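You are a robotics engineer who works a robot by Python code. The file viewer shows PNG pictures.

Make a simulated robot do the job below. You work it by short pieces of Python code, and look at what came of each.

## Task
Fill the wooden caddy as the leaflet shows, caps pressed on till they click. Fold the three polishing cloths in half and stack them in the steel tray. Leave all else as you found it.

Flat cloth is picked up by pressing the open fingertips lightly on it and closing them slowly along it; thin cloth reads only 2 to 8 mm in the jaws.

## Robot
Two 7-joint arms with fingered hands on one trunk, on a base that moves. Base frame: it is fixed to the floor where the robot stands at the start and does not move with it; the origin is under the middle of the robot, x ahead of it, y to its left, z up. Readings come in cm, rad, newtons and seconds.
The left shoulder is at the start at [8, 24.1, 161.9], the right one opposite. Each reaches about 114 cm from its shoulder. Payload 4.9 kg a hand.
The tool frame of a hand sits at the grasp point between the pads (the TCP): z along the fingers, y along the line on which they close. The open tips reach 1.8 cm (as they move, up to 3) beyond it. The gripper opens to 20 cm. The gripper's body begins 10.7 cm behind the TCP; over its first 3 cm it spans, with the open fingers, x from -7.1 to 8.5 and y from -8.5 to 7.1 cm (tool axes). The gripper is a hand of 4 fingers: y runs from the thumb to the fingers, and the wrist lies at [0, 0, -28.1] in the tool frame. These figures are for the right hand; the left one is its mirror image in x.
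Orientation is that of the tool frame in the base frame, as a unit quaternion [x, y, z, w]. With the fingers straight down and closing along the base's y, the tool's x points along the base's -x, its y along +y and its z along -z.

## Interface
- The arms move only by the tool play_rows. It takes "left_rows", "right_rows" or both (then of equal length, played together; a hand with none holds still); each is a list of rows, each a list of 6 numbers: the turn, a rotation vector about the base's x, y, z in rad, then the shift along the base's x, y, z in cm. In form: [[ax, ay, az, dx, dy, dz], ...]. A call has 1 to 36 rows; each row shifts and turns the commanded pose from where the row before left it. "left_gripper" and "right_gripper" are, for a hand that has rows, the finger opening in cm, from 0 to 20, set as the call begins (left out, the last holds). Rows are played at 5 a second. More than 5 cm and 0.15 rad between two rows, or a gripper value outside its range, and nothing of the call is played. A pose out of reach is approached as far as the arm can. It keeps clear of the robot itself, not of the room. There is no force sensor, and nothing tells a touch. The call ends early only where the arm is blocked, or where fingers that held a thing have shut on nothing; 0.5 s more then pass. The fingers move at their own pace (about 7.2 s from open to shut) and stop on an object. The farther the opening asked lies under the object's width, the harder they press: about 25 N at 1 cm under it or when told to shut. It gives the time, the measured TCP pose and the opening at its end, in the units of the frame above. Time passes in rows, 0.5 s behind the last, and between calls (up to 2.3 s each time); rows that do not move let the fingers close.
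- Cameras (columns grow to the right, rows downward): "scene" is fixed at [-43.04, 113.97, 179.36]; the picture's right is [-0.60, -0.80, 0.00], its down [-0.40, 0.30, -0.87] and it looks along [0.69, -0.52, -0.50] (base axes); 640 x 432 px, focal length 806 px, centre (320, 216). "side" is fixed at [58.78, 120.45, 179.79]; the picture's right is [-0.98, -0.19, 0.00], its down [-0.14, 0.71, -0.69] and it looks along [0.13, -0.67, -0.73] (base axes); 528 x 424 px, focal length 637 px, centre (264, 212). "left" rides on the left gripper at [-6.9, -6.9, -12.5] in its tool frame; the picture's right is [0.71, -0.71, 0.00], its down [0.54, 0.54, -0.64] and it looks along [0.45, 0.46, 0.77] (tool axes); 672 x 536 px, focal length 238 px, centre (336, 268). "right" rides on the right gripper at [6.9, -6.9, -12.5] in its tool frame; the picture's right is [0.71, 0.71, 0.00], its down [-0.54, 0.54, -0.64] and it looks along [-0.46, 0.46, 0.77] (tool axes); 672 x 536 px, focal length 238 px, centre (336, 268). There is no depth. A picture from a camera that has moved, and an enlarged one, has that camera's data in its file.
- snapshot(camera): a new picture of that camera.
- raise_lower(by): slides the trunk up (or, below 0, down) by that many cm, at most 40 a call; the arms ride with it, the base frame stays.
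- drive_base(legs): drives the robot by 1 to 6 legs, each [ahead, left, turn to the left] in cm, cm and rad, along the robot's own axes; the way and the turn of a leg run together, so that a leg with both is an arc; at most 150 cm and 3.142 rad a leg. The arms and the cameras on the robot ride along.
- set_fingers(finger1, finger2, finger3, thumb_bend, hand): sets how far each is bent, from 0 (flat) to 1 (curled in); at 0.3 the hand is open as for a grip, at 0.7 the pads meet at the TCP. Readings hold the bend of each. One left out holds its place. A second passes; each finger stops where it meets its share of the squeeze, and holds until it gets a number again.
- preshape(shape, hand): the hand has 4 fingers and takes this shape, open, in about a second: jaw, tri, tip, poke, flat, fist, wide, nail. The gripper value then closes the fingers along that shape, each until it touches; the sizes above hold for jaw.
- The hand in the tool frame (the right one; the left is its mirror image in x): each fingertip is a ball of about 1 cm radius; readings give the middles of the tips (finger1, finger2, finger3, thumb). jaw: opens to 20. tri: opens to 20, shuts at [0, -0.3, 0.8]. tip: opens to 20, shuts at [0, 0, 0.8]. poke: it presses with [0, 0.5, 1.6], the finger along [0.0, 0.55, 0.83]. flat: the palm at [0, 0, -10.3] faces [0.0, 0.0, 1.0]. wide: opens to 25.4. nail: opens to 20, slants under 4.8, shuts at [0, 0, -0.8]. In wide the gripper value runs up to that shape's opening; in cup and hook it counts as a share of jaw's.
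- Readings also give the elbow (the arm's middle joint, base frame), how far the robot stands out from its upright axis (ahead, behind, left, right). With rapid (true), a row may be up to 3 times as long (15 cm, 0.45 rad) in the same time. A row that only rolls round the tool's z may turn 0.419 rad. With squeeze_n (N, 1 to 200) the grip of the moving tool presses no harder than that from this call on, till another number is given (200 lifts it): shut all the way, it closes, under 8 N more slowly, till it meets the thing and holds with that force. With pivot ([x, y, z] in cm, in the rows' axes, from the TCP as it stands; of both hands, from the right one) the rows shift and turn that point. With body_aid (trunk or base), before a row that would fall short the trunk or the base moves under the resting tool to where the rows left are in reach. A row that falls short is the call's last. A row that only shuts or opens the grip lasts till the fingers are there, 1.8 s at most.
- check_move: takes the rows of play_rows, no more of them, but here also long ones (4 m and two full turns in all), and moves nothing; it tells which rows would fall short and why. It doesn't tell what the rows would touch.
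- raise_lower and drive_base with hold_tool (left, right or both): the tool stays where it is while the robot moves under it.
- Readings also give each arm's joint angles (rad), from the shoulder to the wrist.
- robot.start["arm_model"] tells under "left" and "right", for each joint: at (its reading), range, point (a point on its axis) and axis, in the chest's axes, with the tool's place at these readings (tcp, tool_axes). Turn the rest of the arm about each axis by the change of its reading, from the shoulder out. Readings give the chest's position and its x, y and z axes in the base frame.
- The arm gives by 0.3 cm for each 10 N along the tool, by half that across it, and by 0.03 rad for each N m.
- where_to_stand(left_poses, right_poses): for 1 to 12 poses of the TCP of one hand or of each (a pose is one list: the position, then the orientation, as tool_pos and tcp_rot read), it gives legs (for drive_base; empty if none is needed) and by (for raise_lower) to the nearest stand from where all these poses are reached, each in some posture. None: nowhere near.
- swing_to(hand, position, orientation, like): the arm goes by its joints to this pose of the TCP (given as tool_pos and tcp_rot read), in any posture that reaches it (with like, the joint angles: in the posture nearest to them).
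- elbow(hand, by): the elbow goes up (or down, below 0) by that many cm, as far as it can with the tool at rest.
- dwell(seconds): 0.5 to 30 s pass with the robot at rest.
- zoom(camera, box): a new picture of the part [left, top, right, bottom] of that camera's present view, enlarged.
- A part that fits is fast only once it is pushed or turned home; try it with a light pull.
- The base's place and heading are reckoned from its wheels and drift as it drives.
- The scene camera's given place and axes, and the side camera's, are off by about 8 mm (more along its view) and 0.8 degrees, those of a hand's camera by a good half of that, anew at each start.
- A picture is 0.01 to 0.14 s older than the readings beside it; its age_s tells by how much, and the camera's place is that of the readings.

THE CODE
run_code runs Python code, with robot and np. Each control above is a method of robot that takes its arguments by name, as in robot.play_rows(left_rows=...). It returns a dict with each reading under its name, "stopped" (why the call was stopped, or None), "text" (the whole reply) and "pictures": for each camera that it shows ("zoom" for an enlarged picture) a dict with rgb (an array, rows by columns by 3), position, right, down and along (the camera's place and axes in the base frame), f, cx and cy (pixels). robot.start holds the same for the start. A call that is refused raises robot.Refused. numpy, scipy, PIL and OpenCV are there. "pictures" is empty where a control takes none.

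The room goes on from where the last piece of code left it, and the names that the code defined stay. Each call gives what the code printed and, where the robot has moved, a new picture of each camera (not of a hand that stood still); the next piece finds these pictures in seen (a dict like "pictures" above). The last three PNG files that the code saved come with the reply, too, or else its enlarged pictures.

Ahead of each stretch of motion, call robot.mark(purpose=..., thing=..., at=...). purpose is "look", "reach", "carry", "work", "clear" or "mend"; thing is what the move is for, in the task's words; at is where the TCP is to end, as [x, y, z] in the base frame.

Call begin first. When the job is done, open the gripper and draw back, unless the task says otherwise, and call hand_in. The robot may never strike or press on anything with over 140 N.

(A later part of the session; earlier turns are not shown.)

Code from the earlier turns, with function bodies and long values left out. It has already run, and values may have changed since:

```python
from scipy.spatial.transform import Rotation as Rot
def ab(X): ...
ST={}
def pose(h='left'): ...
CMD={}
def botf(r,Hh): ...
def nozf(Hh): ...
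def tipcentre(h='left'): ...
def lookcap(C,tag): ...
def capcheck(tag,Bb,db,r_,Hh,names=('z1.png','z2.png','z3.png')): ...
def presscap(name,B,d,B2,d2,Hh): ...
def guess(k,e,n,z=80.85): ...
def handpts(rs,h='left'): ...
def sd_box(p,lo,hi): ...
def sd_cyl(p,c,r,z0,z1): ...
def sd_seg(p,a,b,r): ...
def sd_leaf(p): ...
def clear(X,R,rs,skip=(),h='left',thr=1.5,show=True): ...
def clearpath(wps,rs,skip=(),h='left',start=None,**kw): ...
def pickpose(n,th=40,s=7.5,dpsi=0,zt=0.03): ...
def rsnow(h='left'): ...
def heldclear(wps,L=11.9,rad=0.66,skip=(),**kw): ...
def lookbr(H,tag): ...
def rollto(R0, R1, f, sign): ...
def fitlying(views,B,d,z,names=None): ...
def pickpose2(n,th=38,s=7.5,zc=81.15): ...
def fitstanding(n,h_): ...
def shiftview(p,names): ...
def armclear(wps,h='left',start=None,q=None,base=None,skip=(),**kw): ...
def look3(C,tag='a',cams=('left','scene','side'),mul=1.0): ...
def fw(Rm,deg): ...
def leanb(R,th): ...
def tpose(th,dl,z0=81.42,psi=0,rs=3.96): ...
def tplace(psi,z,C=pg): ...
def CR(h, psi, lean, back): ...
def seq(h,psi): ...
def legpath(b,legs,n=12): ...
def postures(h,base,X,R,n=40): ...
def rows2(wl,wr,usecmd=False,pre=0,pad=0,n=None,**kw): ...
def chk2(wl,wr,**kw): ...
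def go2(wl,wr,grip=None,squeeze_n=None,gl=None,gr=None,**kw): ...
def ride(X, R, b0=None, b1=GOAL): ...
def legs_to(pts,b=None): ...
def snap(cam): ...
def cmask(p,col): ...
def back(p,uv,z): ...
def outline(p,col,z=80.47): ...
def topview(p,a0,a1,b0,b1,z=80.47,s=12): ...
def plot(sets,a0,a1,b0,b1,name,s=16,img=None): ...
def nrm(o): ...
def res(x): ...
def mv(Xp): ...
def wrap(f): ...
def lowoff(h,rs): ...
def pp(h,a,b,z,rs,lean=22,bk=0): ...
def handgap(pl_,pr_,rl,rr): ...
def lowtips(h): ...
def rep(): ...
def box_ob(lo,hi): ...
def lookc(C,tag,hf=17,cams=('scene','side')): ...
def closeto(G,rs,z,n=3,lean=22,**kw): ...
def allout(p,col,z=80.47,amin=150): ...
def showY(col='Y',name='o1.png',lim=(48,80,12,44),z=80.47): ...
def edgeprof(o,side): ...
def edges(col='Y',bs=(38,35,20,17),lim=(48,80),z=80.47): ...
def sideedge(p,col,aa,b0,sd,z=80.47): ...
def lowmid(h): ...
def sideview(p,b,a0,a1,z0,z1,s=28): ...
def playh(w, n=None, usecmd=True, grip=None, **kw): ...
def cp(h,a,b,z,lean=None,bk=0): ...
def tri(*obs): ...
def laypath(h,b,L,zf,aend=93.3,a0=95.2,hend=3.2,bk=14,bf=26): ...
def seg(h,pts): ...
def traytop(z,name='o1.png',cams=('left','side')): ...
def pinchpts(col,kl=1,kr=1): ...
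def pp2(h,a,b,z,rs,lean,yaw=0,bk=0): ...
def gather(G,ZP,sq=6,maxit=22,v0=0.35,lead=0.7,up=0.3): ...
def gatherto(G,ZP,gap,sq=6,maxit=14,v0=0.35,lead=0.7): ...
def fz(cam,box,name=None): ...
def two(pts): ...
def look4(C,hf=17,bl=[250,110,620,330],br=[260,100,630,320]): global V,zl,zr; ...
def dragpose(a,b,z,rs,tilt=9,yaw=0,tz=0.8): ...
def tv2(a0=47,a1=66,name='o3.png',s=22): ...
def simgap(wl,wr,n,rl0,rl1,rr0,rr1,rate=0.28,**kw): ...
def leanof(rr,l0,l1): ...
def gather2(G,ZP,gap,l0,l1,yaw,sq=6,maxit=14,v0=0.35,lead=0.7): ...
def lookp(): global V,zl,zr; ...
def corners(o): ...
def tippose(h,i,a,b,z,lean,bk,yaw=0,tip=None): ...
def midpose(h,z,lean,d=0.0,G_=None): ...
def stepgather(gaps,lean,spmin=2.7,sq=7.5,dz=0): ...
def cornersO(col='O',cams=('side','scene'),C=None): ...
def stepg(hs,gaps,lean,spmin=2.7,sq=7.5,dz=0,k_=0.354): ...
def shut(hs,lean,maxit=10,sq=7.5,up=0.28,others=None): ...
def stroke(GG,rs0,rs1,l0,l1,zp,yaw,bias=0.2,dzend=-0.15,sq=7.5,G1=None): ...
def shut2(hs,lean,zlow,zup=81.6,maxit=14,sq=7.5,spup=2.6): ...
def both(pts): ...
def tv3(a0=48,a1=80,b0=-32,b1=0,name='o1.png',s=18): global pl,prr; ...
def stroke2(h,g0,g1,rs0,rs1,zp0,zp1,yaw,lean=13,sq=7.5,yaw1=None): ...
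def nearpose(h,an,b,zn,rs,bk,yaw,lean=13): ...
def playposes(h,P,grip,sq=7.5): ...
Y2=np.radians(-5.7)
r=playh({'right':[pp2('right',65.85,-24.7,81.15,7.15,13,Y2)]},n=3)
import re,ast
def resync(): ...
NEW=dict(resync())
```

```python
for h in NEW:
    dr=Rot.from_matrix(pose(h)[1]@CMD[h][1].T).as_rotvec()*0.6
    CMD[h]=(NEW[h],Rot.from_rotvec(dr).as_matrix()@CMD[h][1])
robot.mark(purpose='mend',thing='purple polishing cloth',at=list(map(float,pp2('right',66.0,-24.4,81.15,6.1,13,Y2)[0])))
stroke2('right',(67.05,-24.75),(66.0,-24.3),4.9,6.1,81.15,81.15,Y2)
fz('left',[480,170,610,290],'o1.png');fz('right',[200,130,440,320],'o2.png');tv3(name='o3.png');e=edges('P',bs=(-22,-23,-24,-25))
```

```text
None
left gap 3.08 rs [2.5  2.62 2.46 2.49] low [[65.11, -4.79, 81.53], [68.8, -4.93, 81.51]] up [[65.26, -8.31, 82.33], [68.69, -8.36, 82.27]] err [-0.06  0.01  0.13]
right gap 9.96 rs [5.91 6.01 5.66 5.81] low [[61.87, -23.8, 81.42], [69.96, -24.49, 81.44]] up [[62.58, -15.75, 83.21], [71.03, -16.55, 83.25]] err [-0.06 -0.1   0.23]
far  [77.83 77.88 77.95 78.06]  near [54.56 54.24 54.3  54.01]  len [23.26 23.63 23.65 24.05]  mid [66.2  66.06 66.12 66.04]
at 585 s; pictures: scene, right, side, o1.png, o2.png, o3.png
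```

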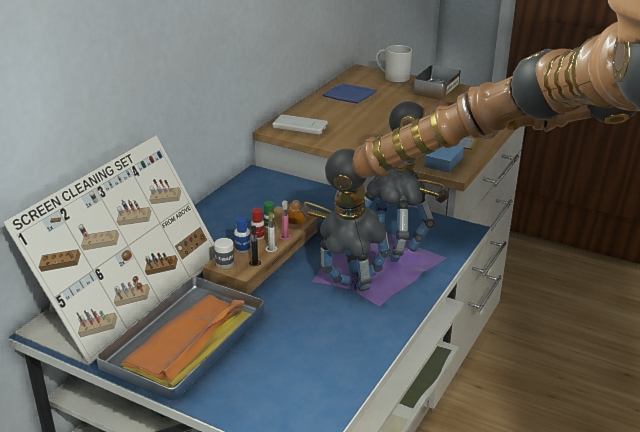

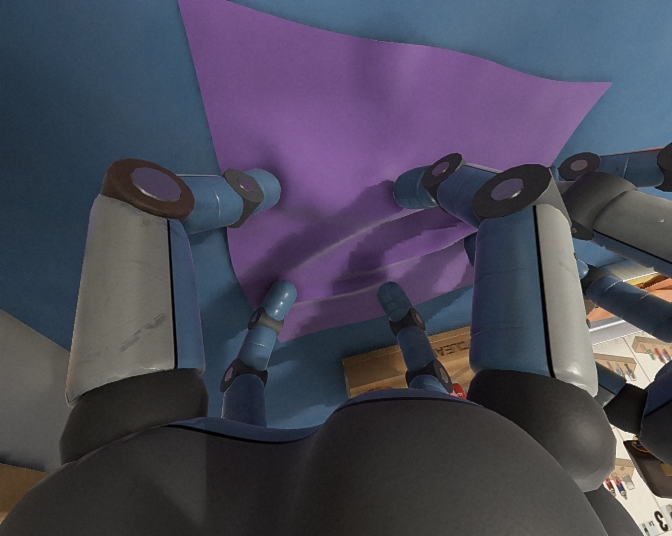

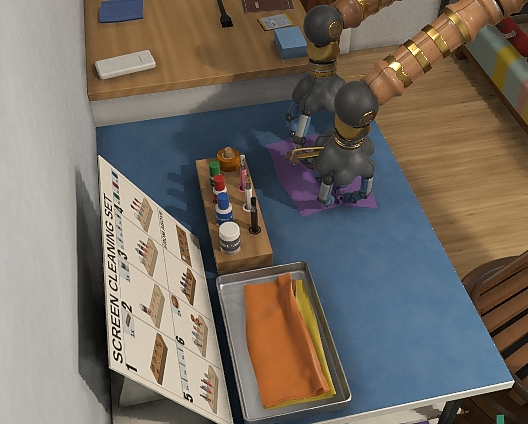

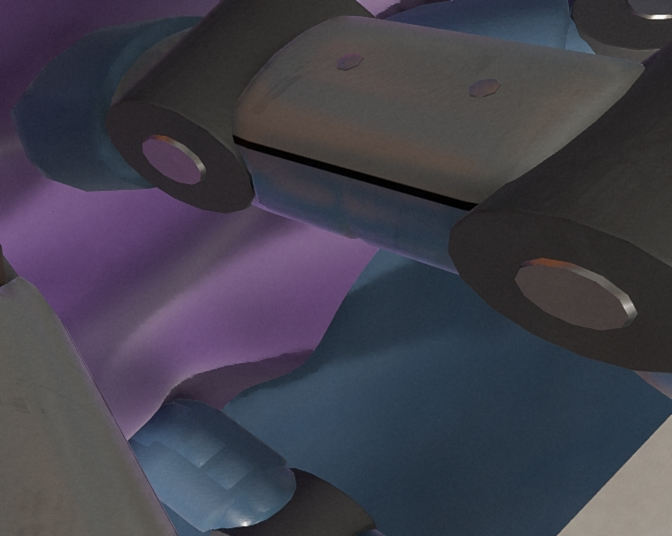

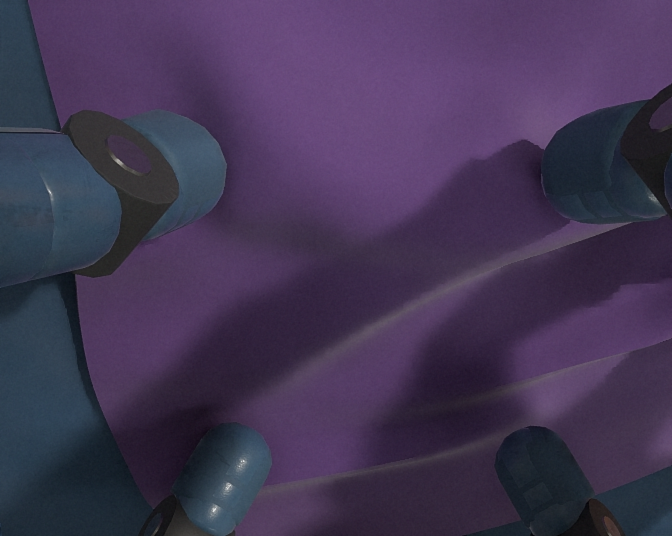

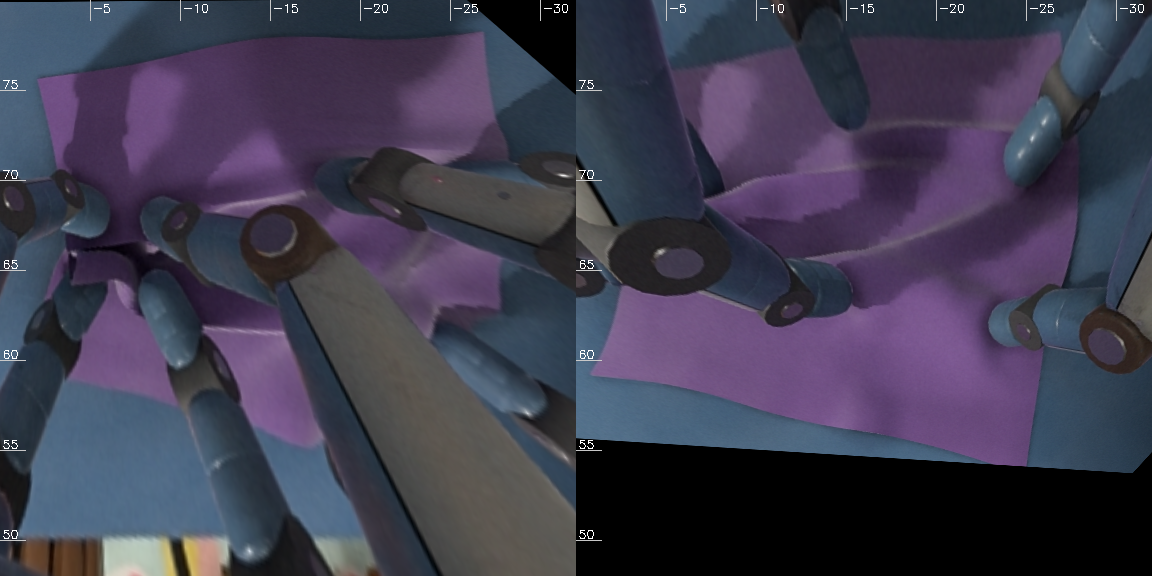

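```python
def fixcmd():
    NEW=dict(resync())
    for h in NEW:
        dr=Rot.from_matrix(pose(h)[1]@CMD[h][1].T).as_rotvec()*0.6
        CMD[h]=(NEW[h],Rot.from_rotvec(dr).as_matrix()@CMD[h][1])
robot.mark(purpose='work',thing='purple polishing cloth',at=list(map(float,pp2('right',64.6,-24.4,81.05,3.9,13,Y2)[0])))
stroke2('right',(65.95,-24.35),(64.7,-24.55),6.0,3.9,81.05,81.0,Y2)
if ST['stopped']: fixcmd()
fz('left',[480,170,610,290],'o1.png');fz('right',[220,150,420,310],'o2.png');tv3(name='o3.png');e=edges('P',bs=(-22,-23,-24,-25))
```

```text
None
left gap 3.08 rs [2.37 2.46 2.46 2.49] low [[65.3, -4.89, 81.48], [68.73, -5.05, 81.42]] up [[65.29, -8.33, 82.28], [68.72, -8.39, 82.23]] err [-0.02 -0.01  0.08]
right gap 5.28 rs [3.19 3.46 3.23 3.25] low [[62.46, -23.86, 81.52], [67.0, -24.26, 81.46]] up [[62.89, -19.4, 82.34], [67.63, -19.69, 82.45]] err [-0.02  0.1   0.16]
far  [76.76 76.64 76.56 76.5 ]  near [55.13 54.97 54.82 54.68]  len [21.64 21.67 21.75 21.82]  mid [65.95 65.81 65.69 65.59]
at 587 s; pictures: scene, right, side, o1.png, o2.png, o3.png
```

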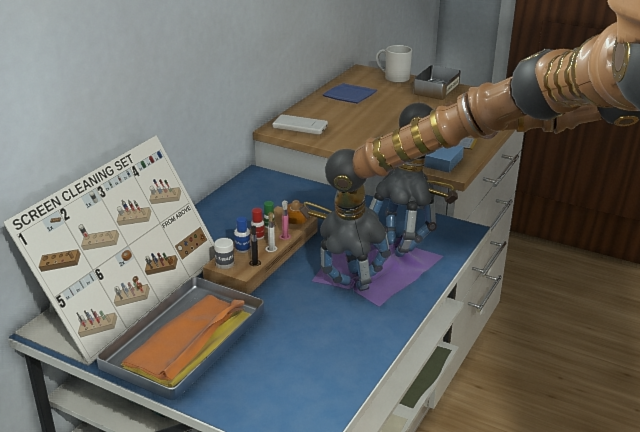

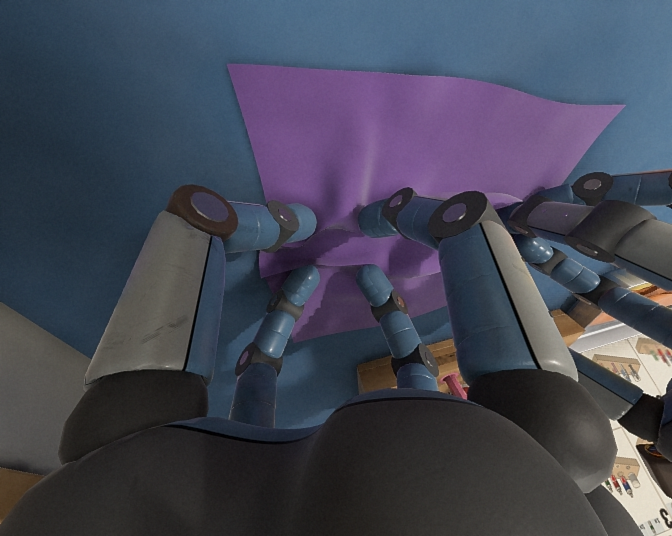

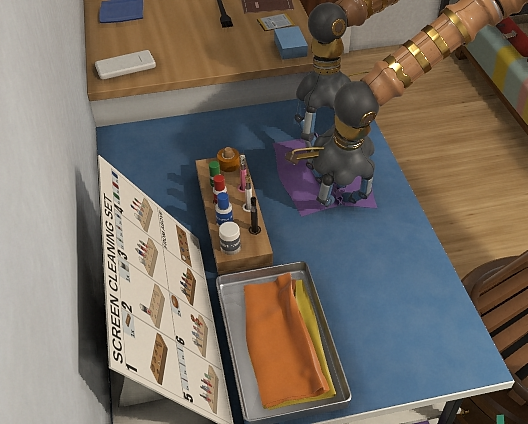

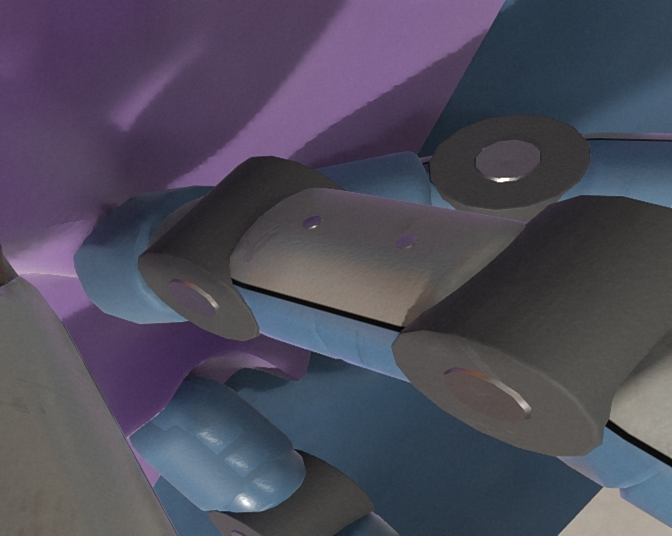

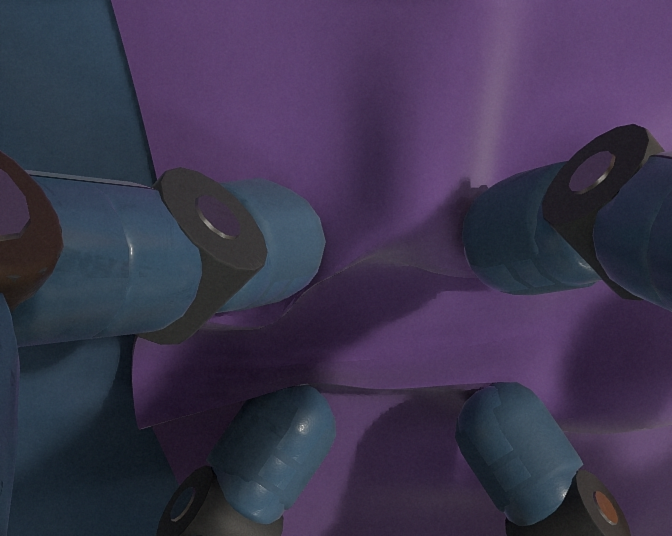

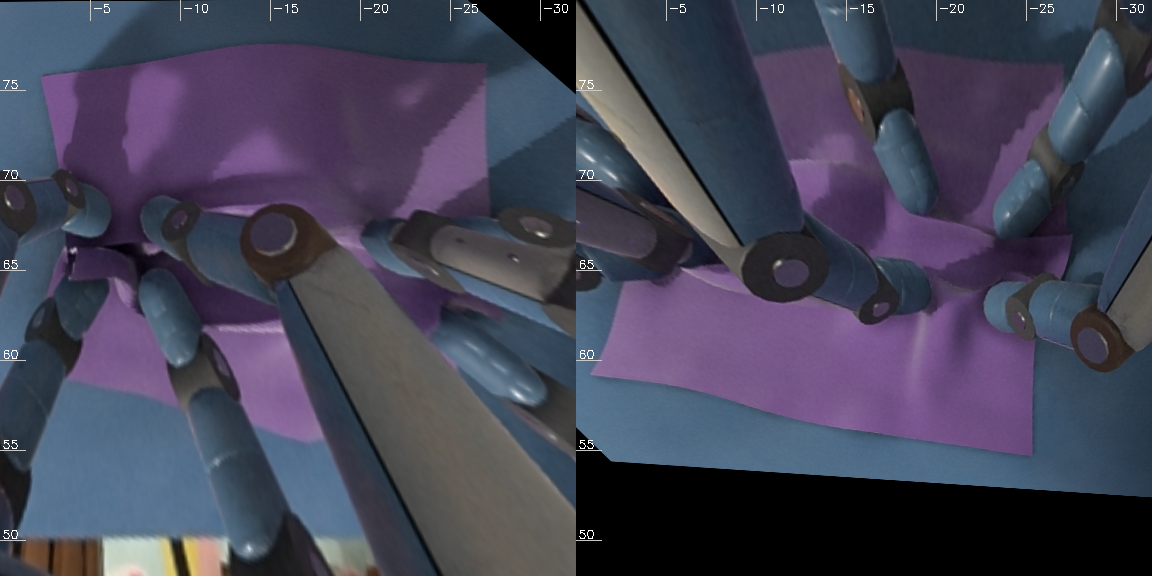

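```python
pa=fz('left',[495,225,565,281],'o1.png');pb=fz('right',[245,215,345,295],'o2.png');pc=fz('scene',[375,220,445,267],'o3.png')
```

```text
at 587 s; pictures: o1.png, o2.png, o3.png
```

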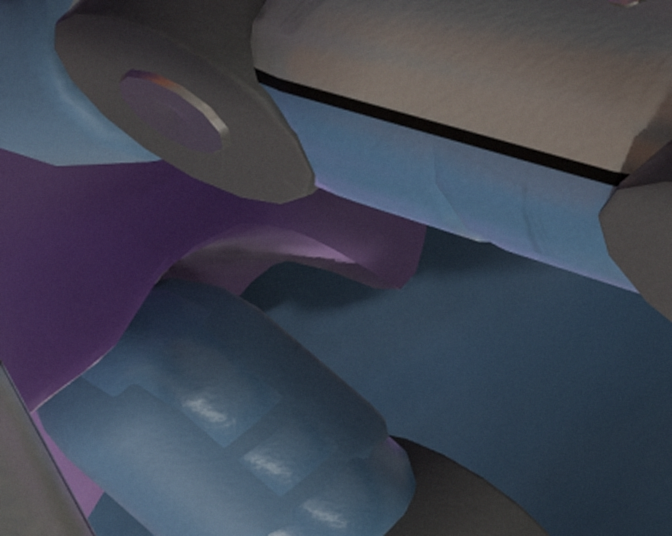

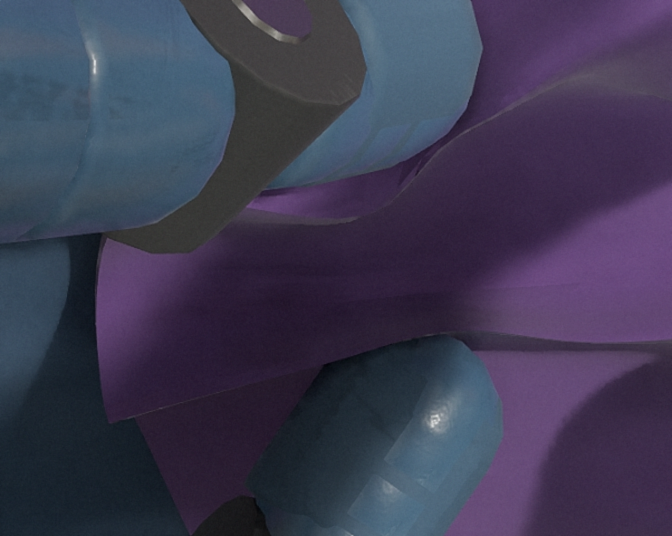

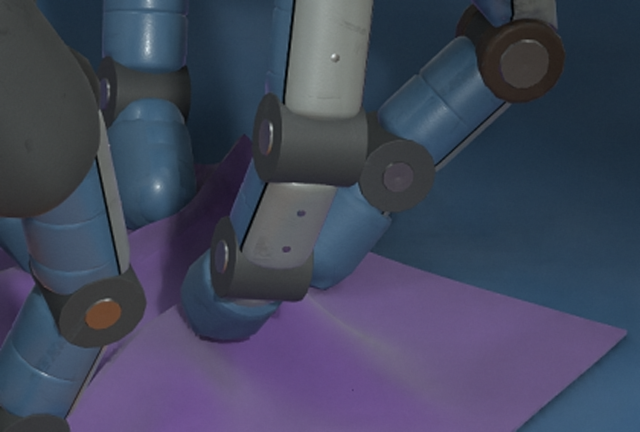

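```python
tri((pb,108,422),(pc,248,137))
for z in (81.5,82,82.5,83): print(z,'L near corner',ab(back(pa,[[402,288]],z)[0]).round(2),'L edge',ab(back(pa,[[425,230]],z)[0]).round(2),'R edge',ab(back(pb,[[98,300]],z)[0]).round(2),ab(back(pb,[[103,236]],z)[0]).round(2))
tri((pa,425,230),(pb,100,260));tri((pa,425,230),(pb,103,236));tri((pa,425,230),(pb,97,320))
```

```text
[ 65.74 -27.25  81.8 ] res [0.06, 0.06]
81.5 L near corner [ 63.22 -26.3   81.5 ] L edge [ 63.97 -26.11  81.5 ] R edge [ 64.49 -26.97  81.5 ] [ 63.76 -26.7   81.5 ]
82 L near corner [ 63.73 -25.49  82.  ] L edge [ 64.46 -25.31  82.  ] R edge [ 64.13 -26.85  82.  ] [ 63.43 -26.59  82.  ]
82.5 L near corner [ 64.24 -24.67  82.5 ] L edge [ 64.94 -24.5   82.5 ] R edge [ 63.77 -26.74  82.5 ] [ 63.1  -26.49  82.5 ]
83 L near corner [ 64.75 -23.86  83.  ] L edge [ 65.43 -23.69  83.  ] R edge [ 63.41 -26.62  83.  ] [ 62.76 -26.38  83.  ]
[ 63.88 -26.64  81.39] res [0.24, 0.24]
[ 63.78 -26.64  81.29] res [0.13, 0.13]
[ 64.14 -26.61  81.67] res [0.51, 0.51]
at 587 s; pictures: none, as the robot has not moved
```

```python
stroke2('right',(64.7,-24.5),(65.5,-24.7),3.7,2.6,81.0,81.0,Y2)
if ST['stopped']: fixcmd()
pa=fz('left',[485,205,575,277],'o1.png');pb=fz('right',[255,195,385,299],'o2.png');pc=fz('scene',[365,215,445,269],'o3.png');e=edges('P',bs=(-22,-23,-24,-25))
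```

```text
None
left gap 3.08 rs [2.37 2.46 2.46 2.49] low [[65.27, -4.93, 81.48], [68.7, -5.09, 81.42]] up [[65.26, -8.37, 82.28], [68.69, -8.43, 82.23]] err [-0.05 -0.06  0.08]
right gap 4.22 rs [2.03 2.13 2.2  2.52] low [[63.53, -24.54, 81.51], [66.83, -24.69, 81.66]] up [[64.21, -21.43, 82.29], [67.1, -21.66, 82.27]] err [-0.21  0.01  0.17]
far  [76.7  76.59 76.49 76.44]  near [55.98 55.84 55.7  55.56]  len [20.72 20.75 20.79 20.88]  mid [66.34 66.21 66.1  66.  ]
at 589 s; pictures: scene, right, side, o1.png, o2.png, o3.png
```

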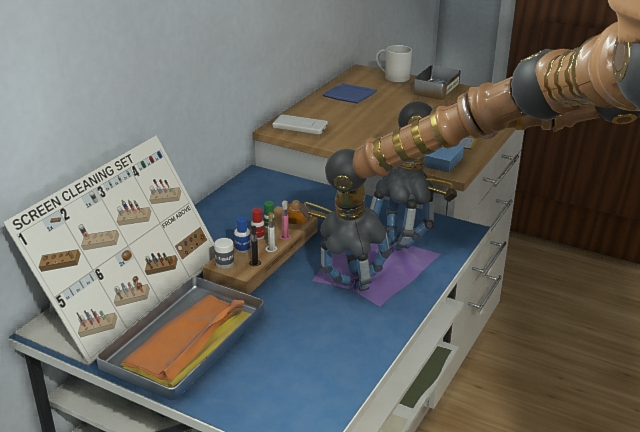

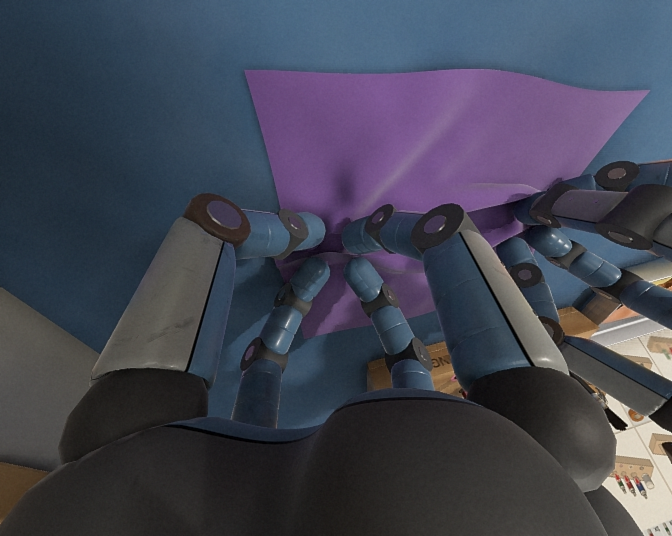

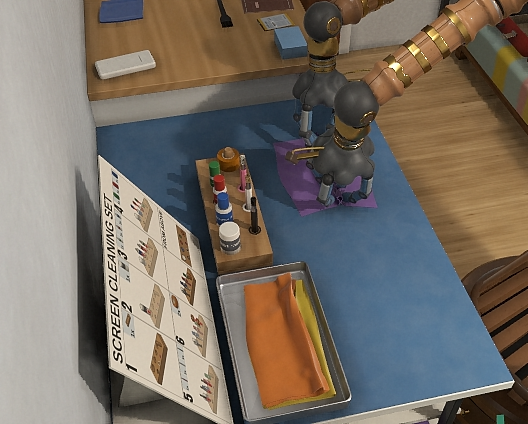

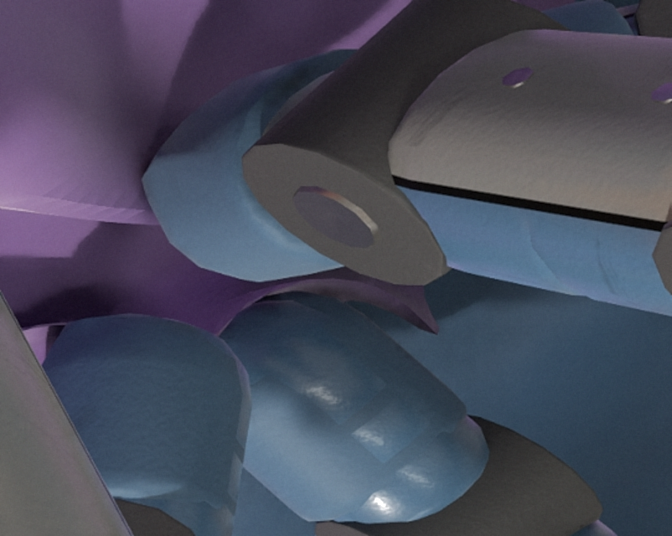

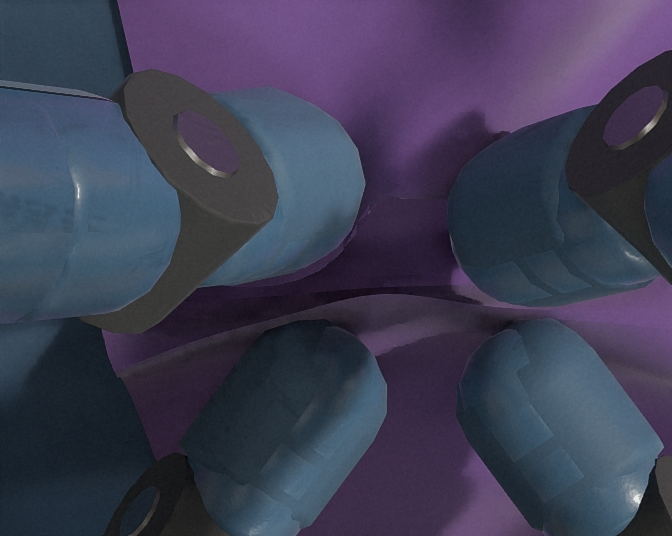

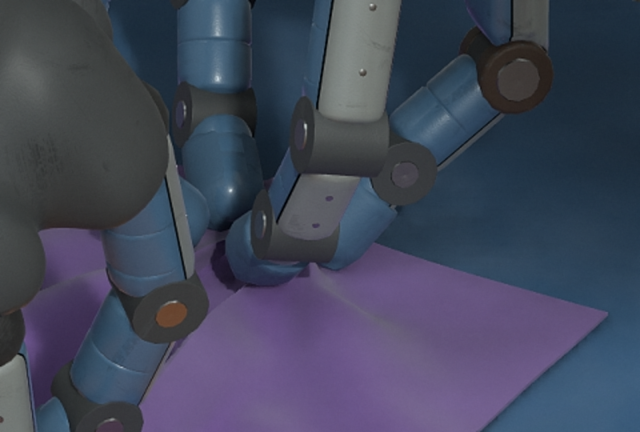

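```python
robot.mark(purpose='mend',thing='purple polishing cloth',at=list(map(float,pp2('right',63.9,-24.3,81.15,4.5,13,Y2)[0])))
stroke2('right',(65.4,-24.6),(63.9,-24.3),2.7,4.5,81.15,81.15,Y2)
if ST['stopped']: fixcmd()
pa=fz('left',[485,205,575,277],'o1.png');pb=fz('right',[225,165,415,317],'o2.png');tv3(name='o3.png');e=edges('P',bs=(-22,-23,-24,-25))
```

```text
None
left gap 3.08 rs [2.37 2.46 2.46 2.49] low [[65.28, -4.93, 81.47], [68.71, -5.09, 81.41]] up [[65.27, -8.38, 82.27], [68.7, -8.44, 82.22]] err [-0.04 -0.06  0.07]
right gap 6.42 rs [3.31 3.4  3.67 3.88] low [[61.1, -23.76, 81.5], [66.35, -24.13, 81.49]] up [[61.95, -18.87, 82.74], [66.69, -19.24, 82.65]] err [-0.14 -0.08  0.06]
far  [76.52 76.38 76.27 76.19]  near [55.46 55.23 55.01 54.8 ]  len [21.07 21.15 21.26 21.39]  mid [65.99 65.8  65.64 65.5 ]
at 591 s; pictures: scene, right, side, o1.png, o2.png, o3.png
```

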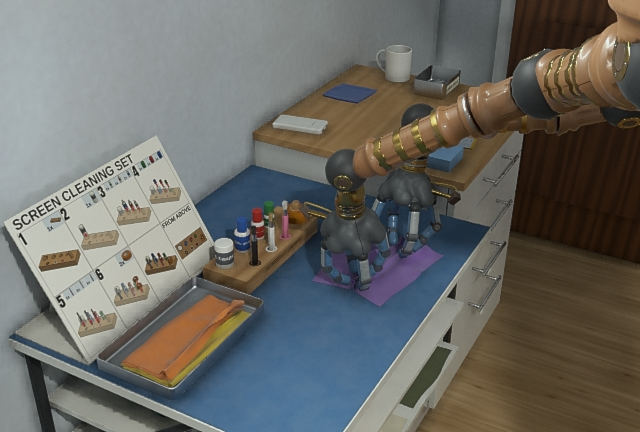

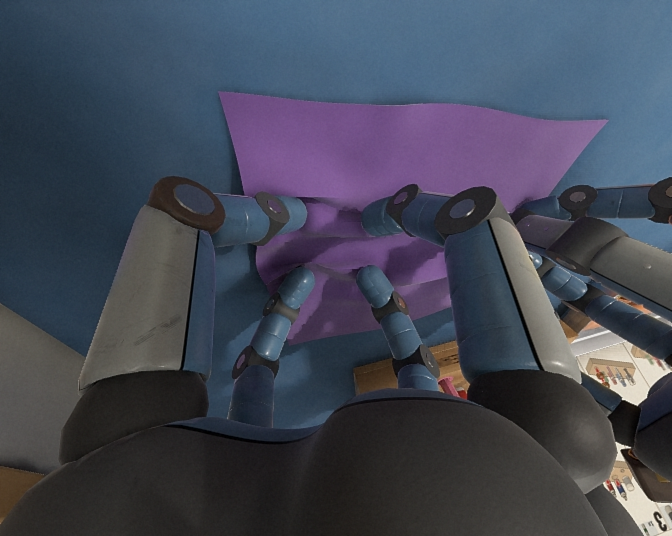

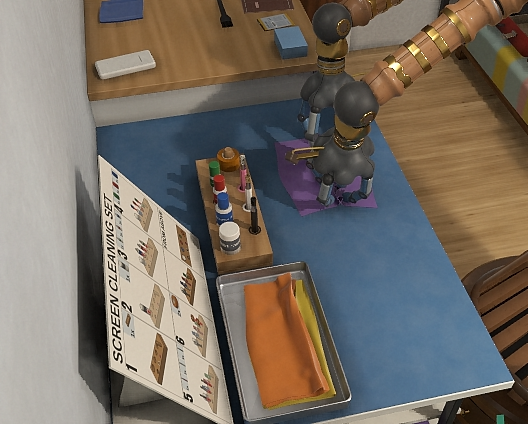

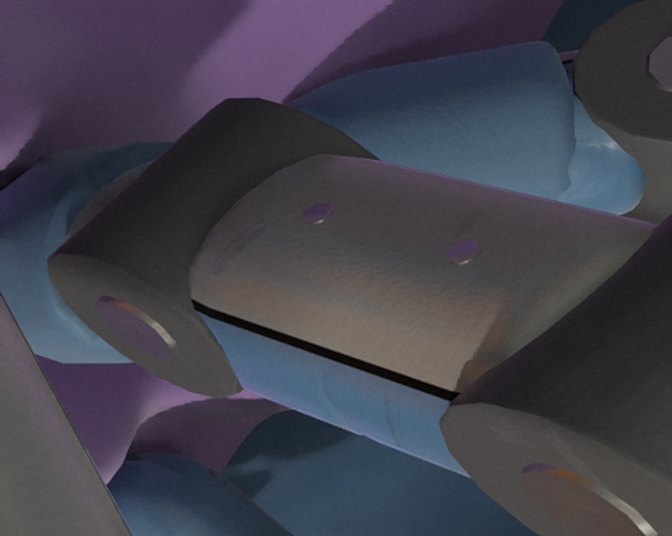

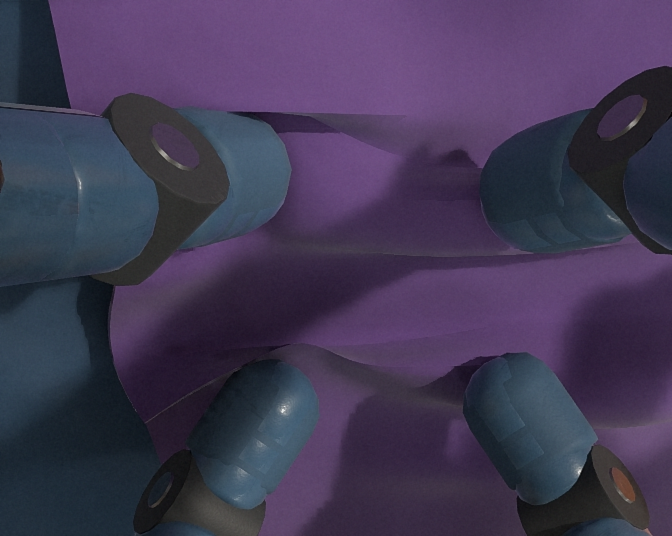

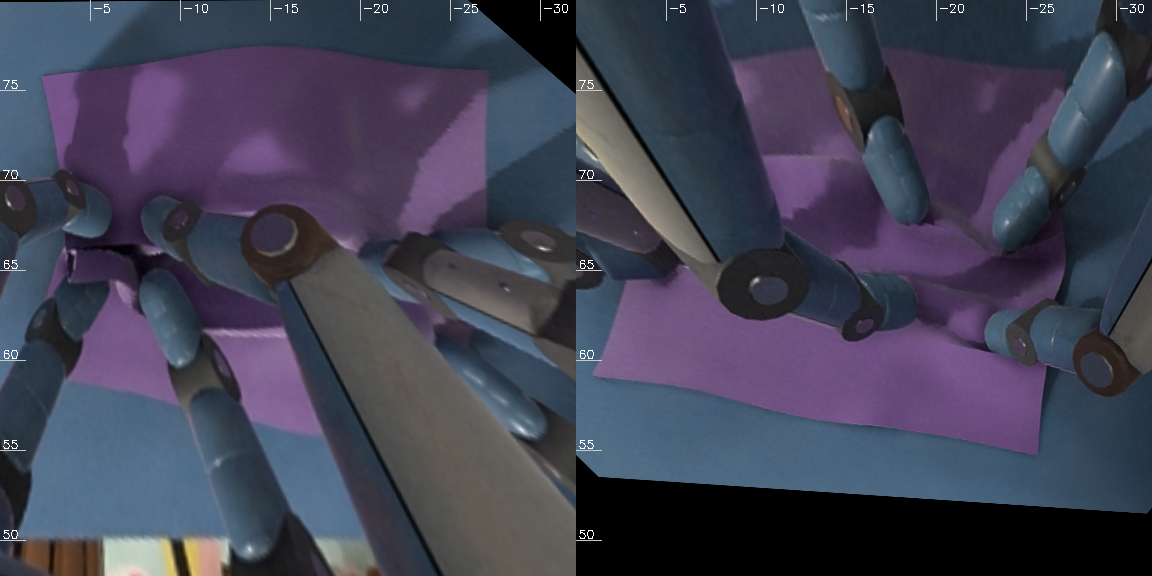

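```python
r=playh({'right':[pp2('right',63.9,-24.2,83.0,4.0,13,Y2),pp2('right',64.3,-24.2,83.6,3.0,13,Y2)]},n=5,grip=4.0,squeeze_n=7.5);print(r['stopped']);rep()
if ST['stopped']: fixcmd()
pa=fz('left',[450,180,610,308],'o1.png');pb=fz('right',[225,165,415,317],'o2.png');tv3(name='o3.png');e=edges('P',bs=(-22,-23,-24,-25))
```

```text
STOPPED: stopped in row 5 (right hand): the held thing left the tool; the commanded pose is now the measured one
stopped in row 5 (right hand): the held thing left the tool; the commanded pose is now the measured one
left gap 3.08 rs [2.37 2.46 2.46 2.49] low [[65.3, -4.91, 81.46], [68.73, -5.07, 81.4]] up [[65.29, -8.35, 82.26], [68.72, -8.41, 82.21]] err [-0.02 -0.04  0.06]
right gap 4.22 rs [3.   2.92 3.07 3.11] low [[61.95, -23.96, 83.53], [66.38, -24.37, 83.52]] up [[62.52, -19.78, 84.44], [66.63, -20.26, 84.46]] err [0. 0. 0.]
left cmd-old [-0.   -0.06  0.03] pose-cmd [-0.02  0.03  0.03] rot pose/old [ 0. -0. -0.]
right cmd-old [ 0.01 -0.01  0.01] pose-cmd [-0.01  0.01 -0.01] rot pose/old [0. 0. 0.]
far  [76.54 76.4  76.29 76.21]  near [55.47 55.24 55.03 54.82]  len [21.07 21.16 21.26 21.39]  mid [66.   65.82 65.66 65.52]
at 592 s; pictures: scene, right, side, o1.png, o2.png, o3.png
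```

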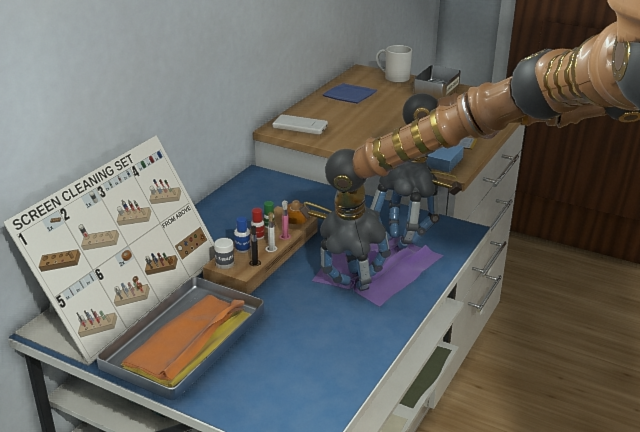

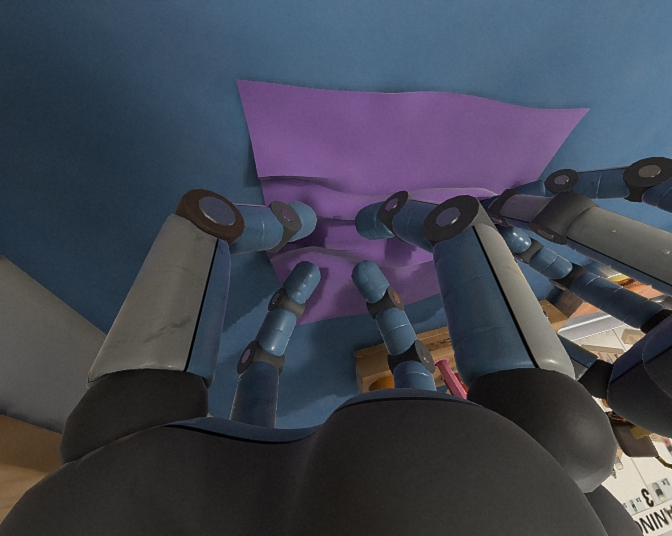

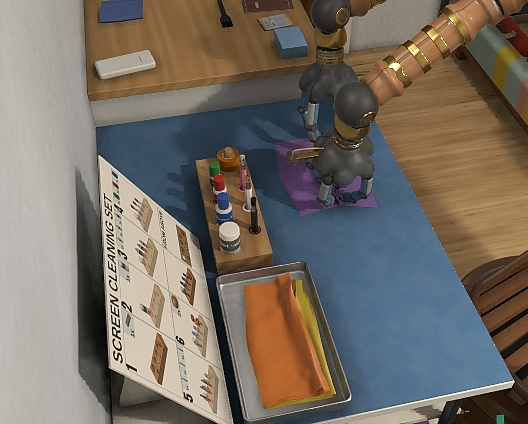

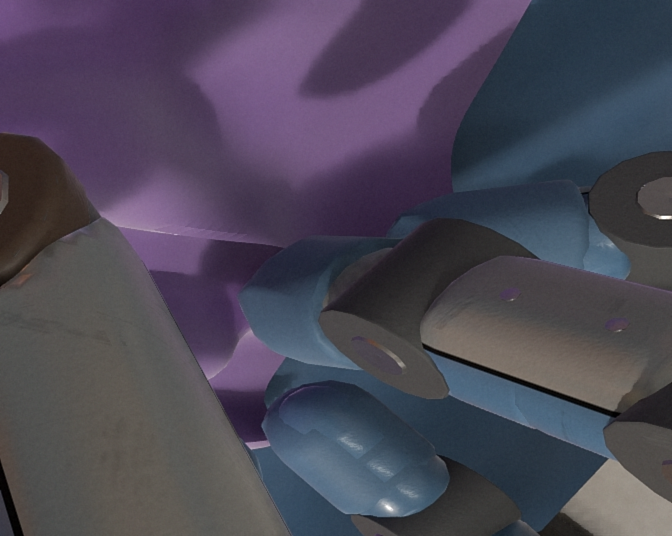

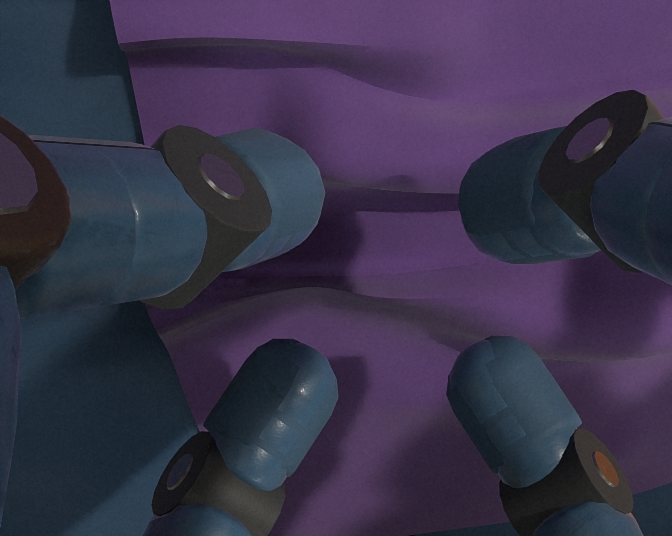

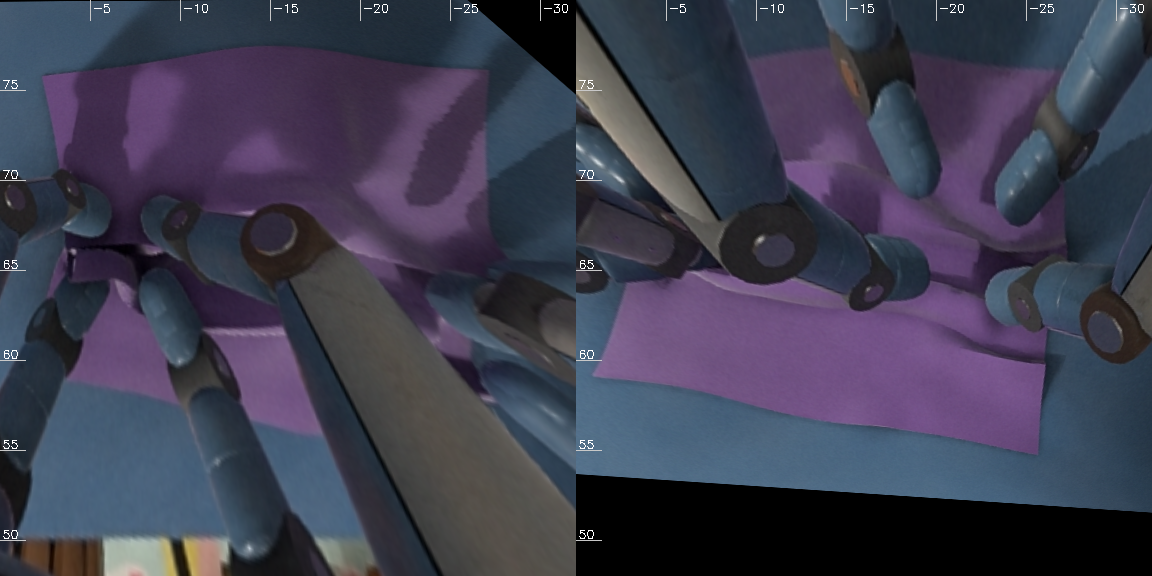

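```python
robot.mark(purpose='work',thing='purple polishing cloth',at=list(map(float,pp2('right',65.3,-24.5,81.05,2.3,13,Y2)[0])))
r=playh({'right':[pp2('right',64.45,-24.2,81.05,3.05,13,Y2)]},n=4);print(r['stopped']);rep()
if ST['stopped']: fixcmd()
pb=fz('right',[225,165,415,317],'o1.png')
stroke2('right',(64.45,-24.2),(65.3,-24.55),3.05,2.1,81.05,81.05,Y2)
if ST['stopped']: fixcmd()
pb=fz('right',[225,165,415,317],'o2.png');pa=fz('left',[450,180,610,308],'o3.png');e=edges('P',bs=(-22,-23,-24,-25))
```

```text
None
left gap 3.08 rs [2.37 2.46 2.46 2.49] low [[65.25, -4.91, 81.47], [68.68, -5.07, 81.41]] up [[65.24, -8.35, 82.27], [68.67, -8.41, 82.22]] err [-0.08  0.03  0.04]
right gap 4.03 rs [2.91 2.92 2.86 2.94] low [[62.25, -23.95, 81.53], [66.38, -24.28, 81.44]] up [[62.79, -19.85, 82.34], [66.78, -20.32, 82.33]] err [-0.12 -0.03  0.36]
None
left gap 3.04 rs [2.37 2.46 2.57 2.49] low [[65.26, -5.0, 81.45], [68.74, -5.09, 81.44]] up [[65.24, -8.46, 82.3], [68.74, -8.43, 82.24]] err [-0.01  0.01  0.07]
right gap 2.36 rs [1.5  1.22 1.25 1.55] low [[64.21, -24.06, 81.51], [66.17, -24.1, 81.71]] up [[64.53, -21.9, 81.98], [66.3, -22.34, 82.1]] err [-0.04  0.08  0.07]
far  [76.42 76.29 76.19 76.13]  near [57.48 57.19 56.88 56.61]  len [18.94 19.1  19.3  19.52]  mid [66.95 66.74 66.53 66.37]
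at 596 s; pictures: scene, right, side, o1.png, o2.png, o3.png
```

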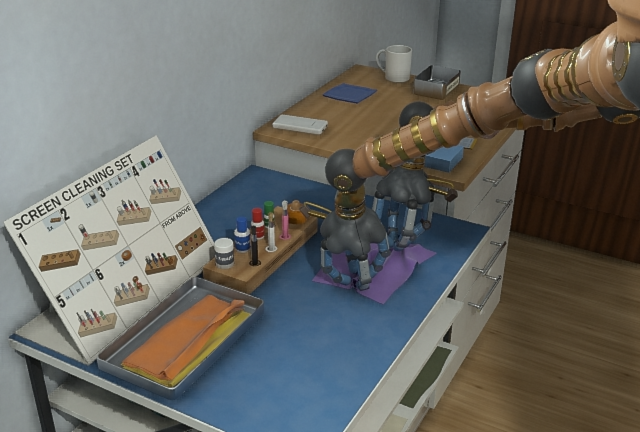

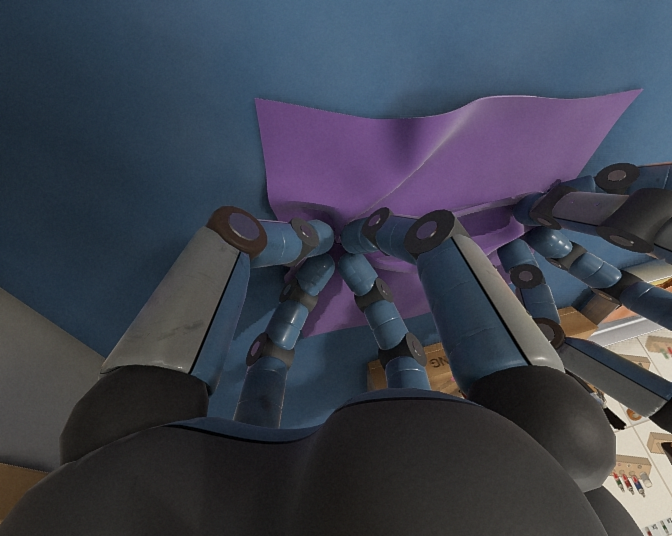

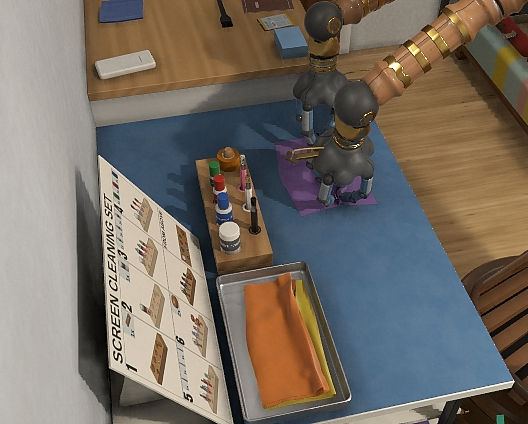

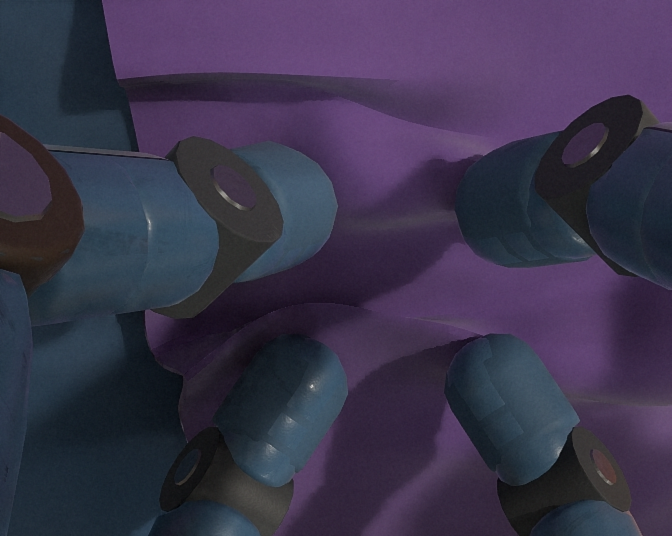

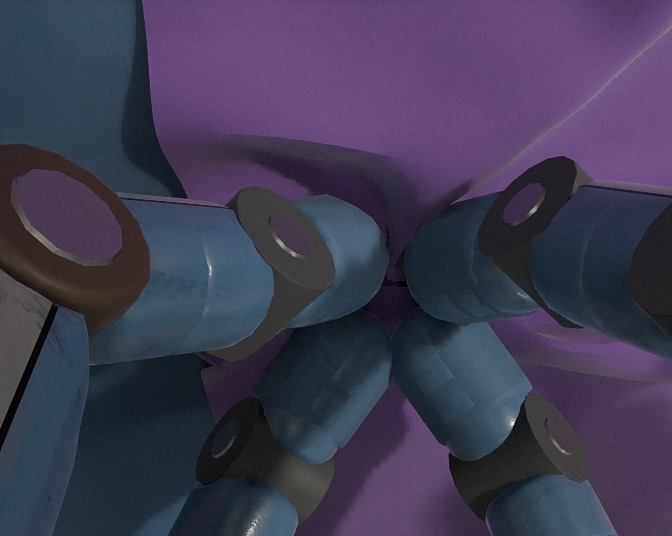

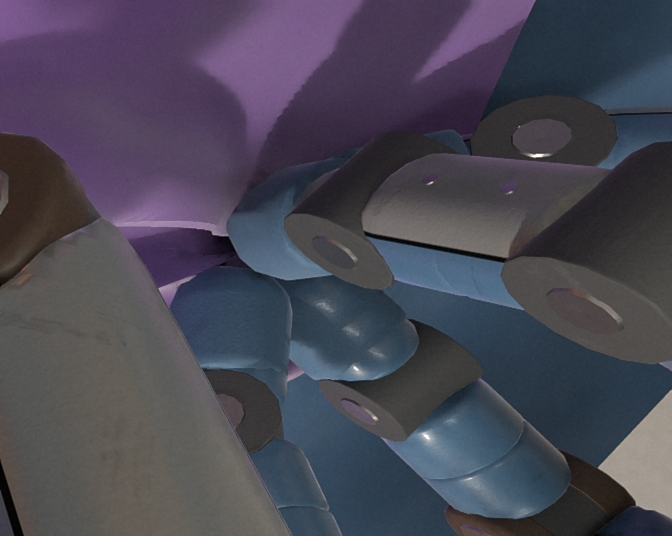

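```python
robot.mark(purpose='mend',thing='purple polishing cloth',at=list(map(float,pp2('right',65.3,-24.4,84.0,4.4,13,Y2)[0])))
r=playh({'right':[pp2('right',65.25,-24.4,82.6,2.8,13,Y2),pp2('right',65.2,-24.4,84.0,4.4,13,Y2)]},n=7,grip=6.8,squeeze_n=7.5);print(r['stopped']);rep()
if ST['stopped']: fixcmd()
pa=fz('left',[450,170,610,298],'o1.png');pb=fz('right',[225,150,415,302],'o2.png');tv3(name='o3.png');e=edges('P',bs=(-22,-23,-24,-25))
```

```text
None
left gap 3.08 rs [2.37 2.5  2.49 2.49] low [[65.26, -4.91, 81.47], [68.74, -5.07, 81.43]] up [[65.12, -8.21, 82.3], [68.73, -8.42, 82.24]] err [-0.01  0.02  0.06]
right gap 6.73 rs [4.42 4.41 4.4  4.38] low [[62.14, -24.04, 83.94], [68.28, -24.67, 83.97]] up [[62.64, -18.03, 85.39], [68.91, -18.61, 85.36]] err [-0.    0.05  0.  ]
far  [76.49 76.39 76.31 76.3 ]  near [56.65 56.4  56.14 55.89]  len [19.84 19.99 20.18 20.41]  mid [66.57 66.39 66.22 66.09]
at 597 s; pictures: scene, right, side, o1.png, o2.png, o3.png
```

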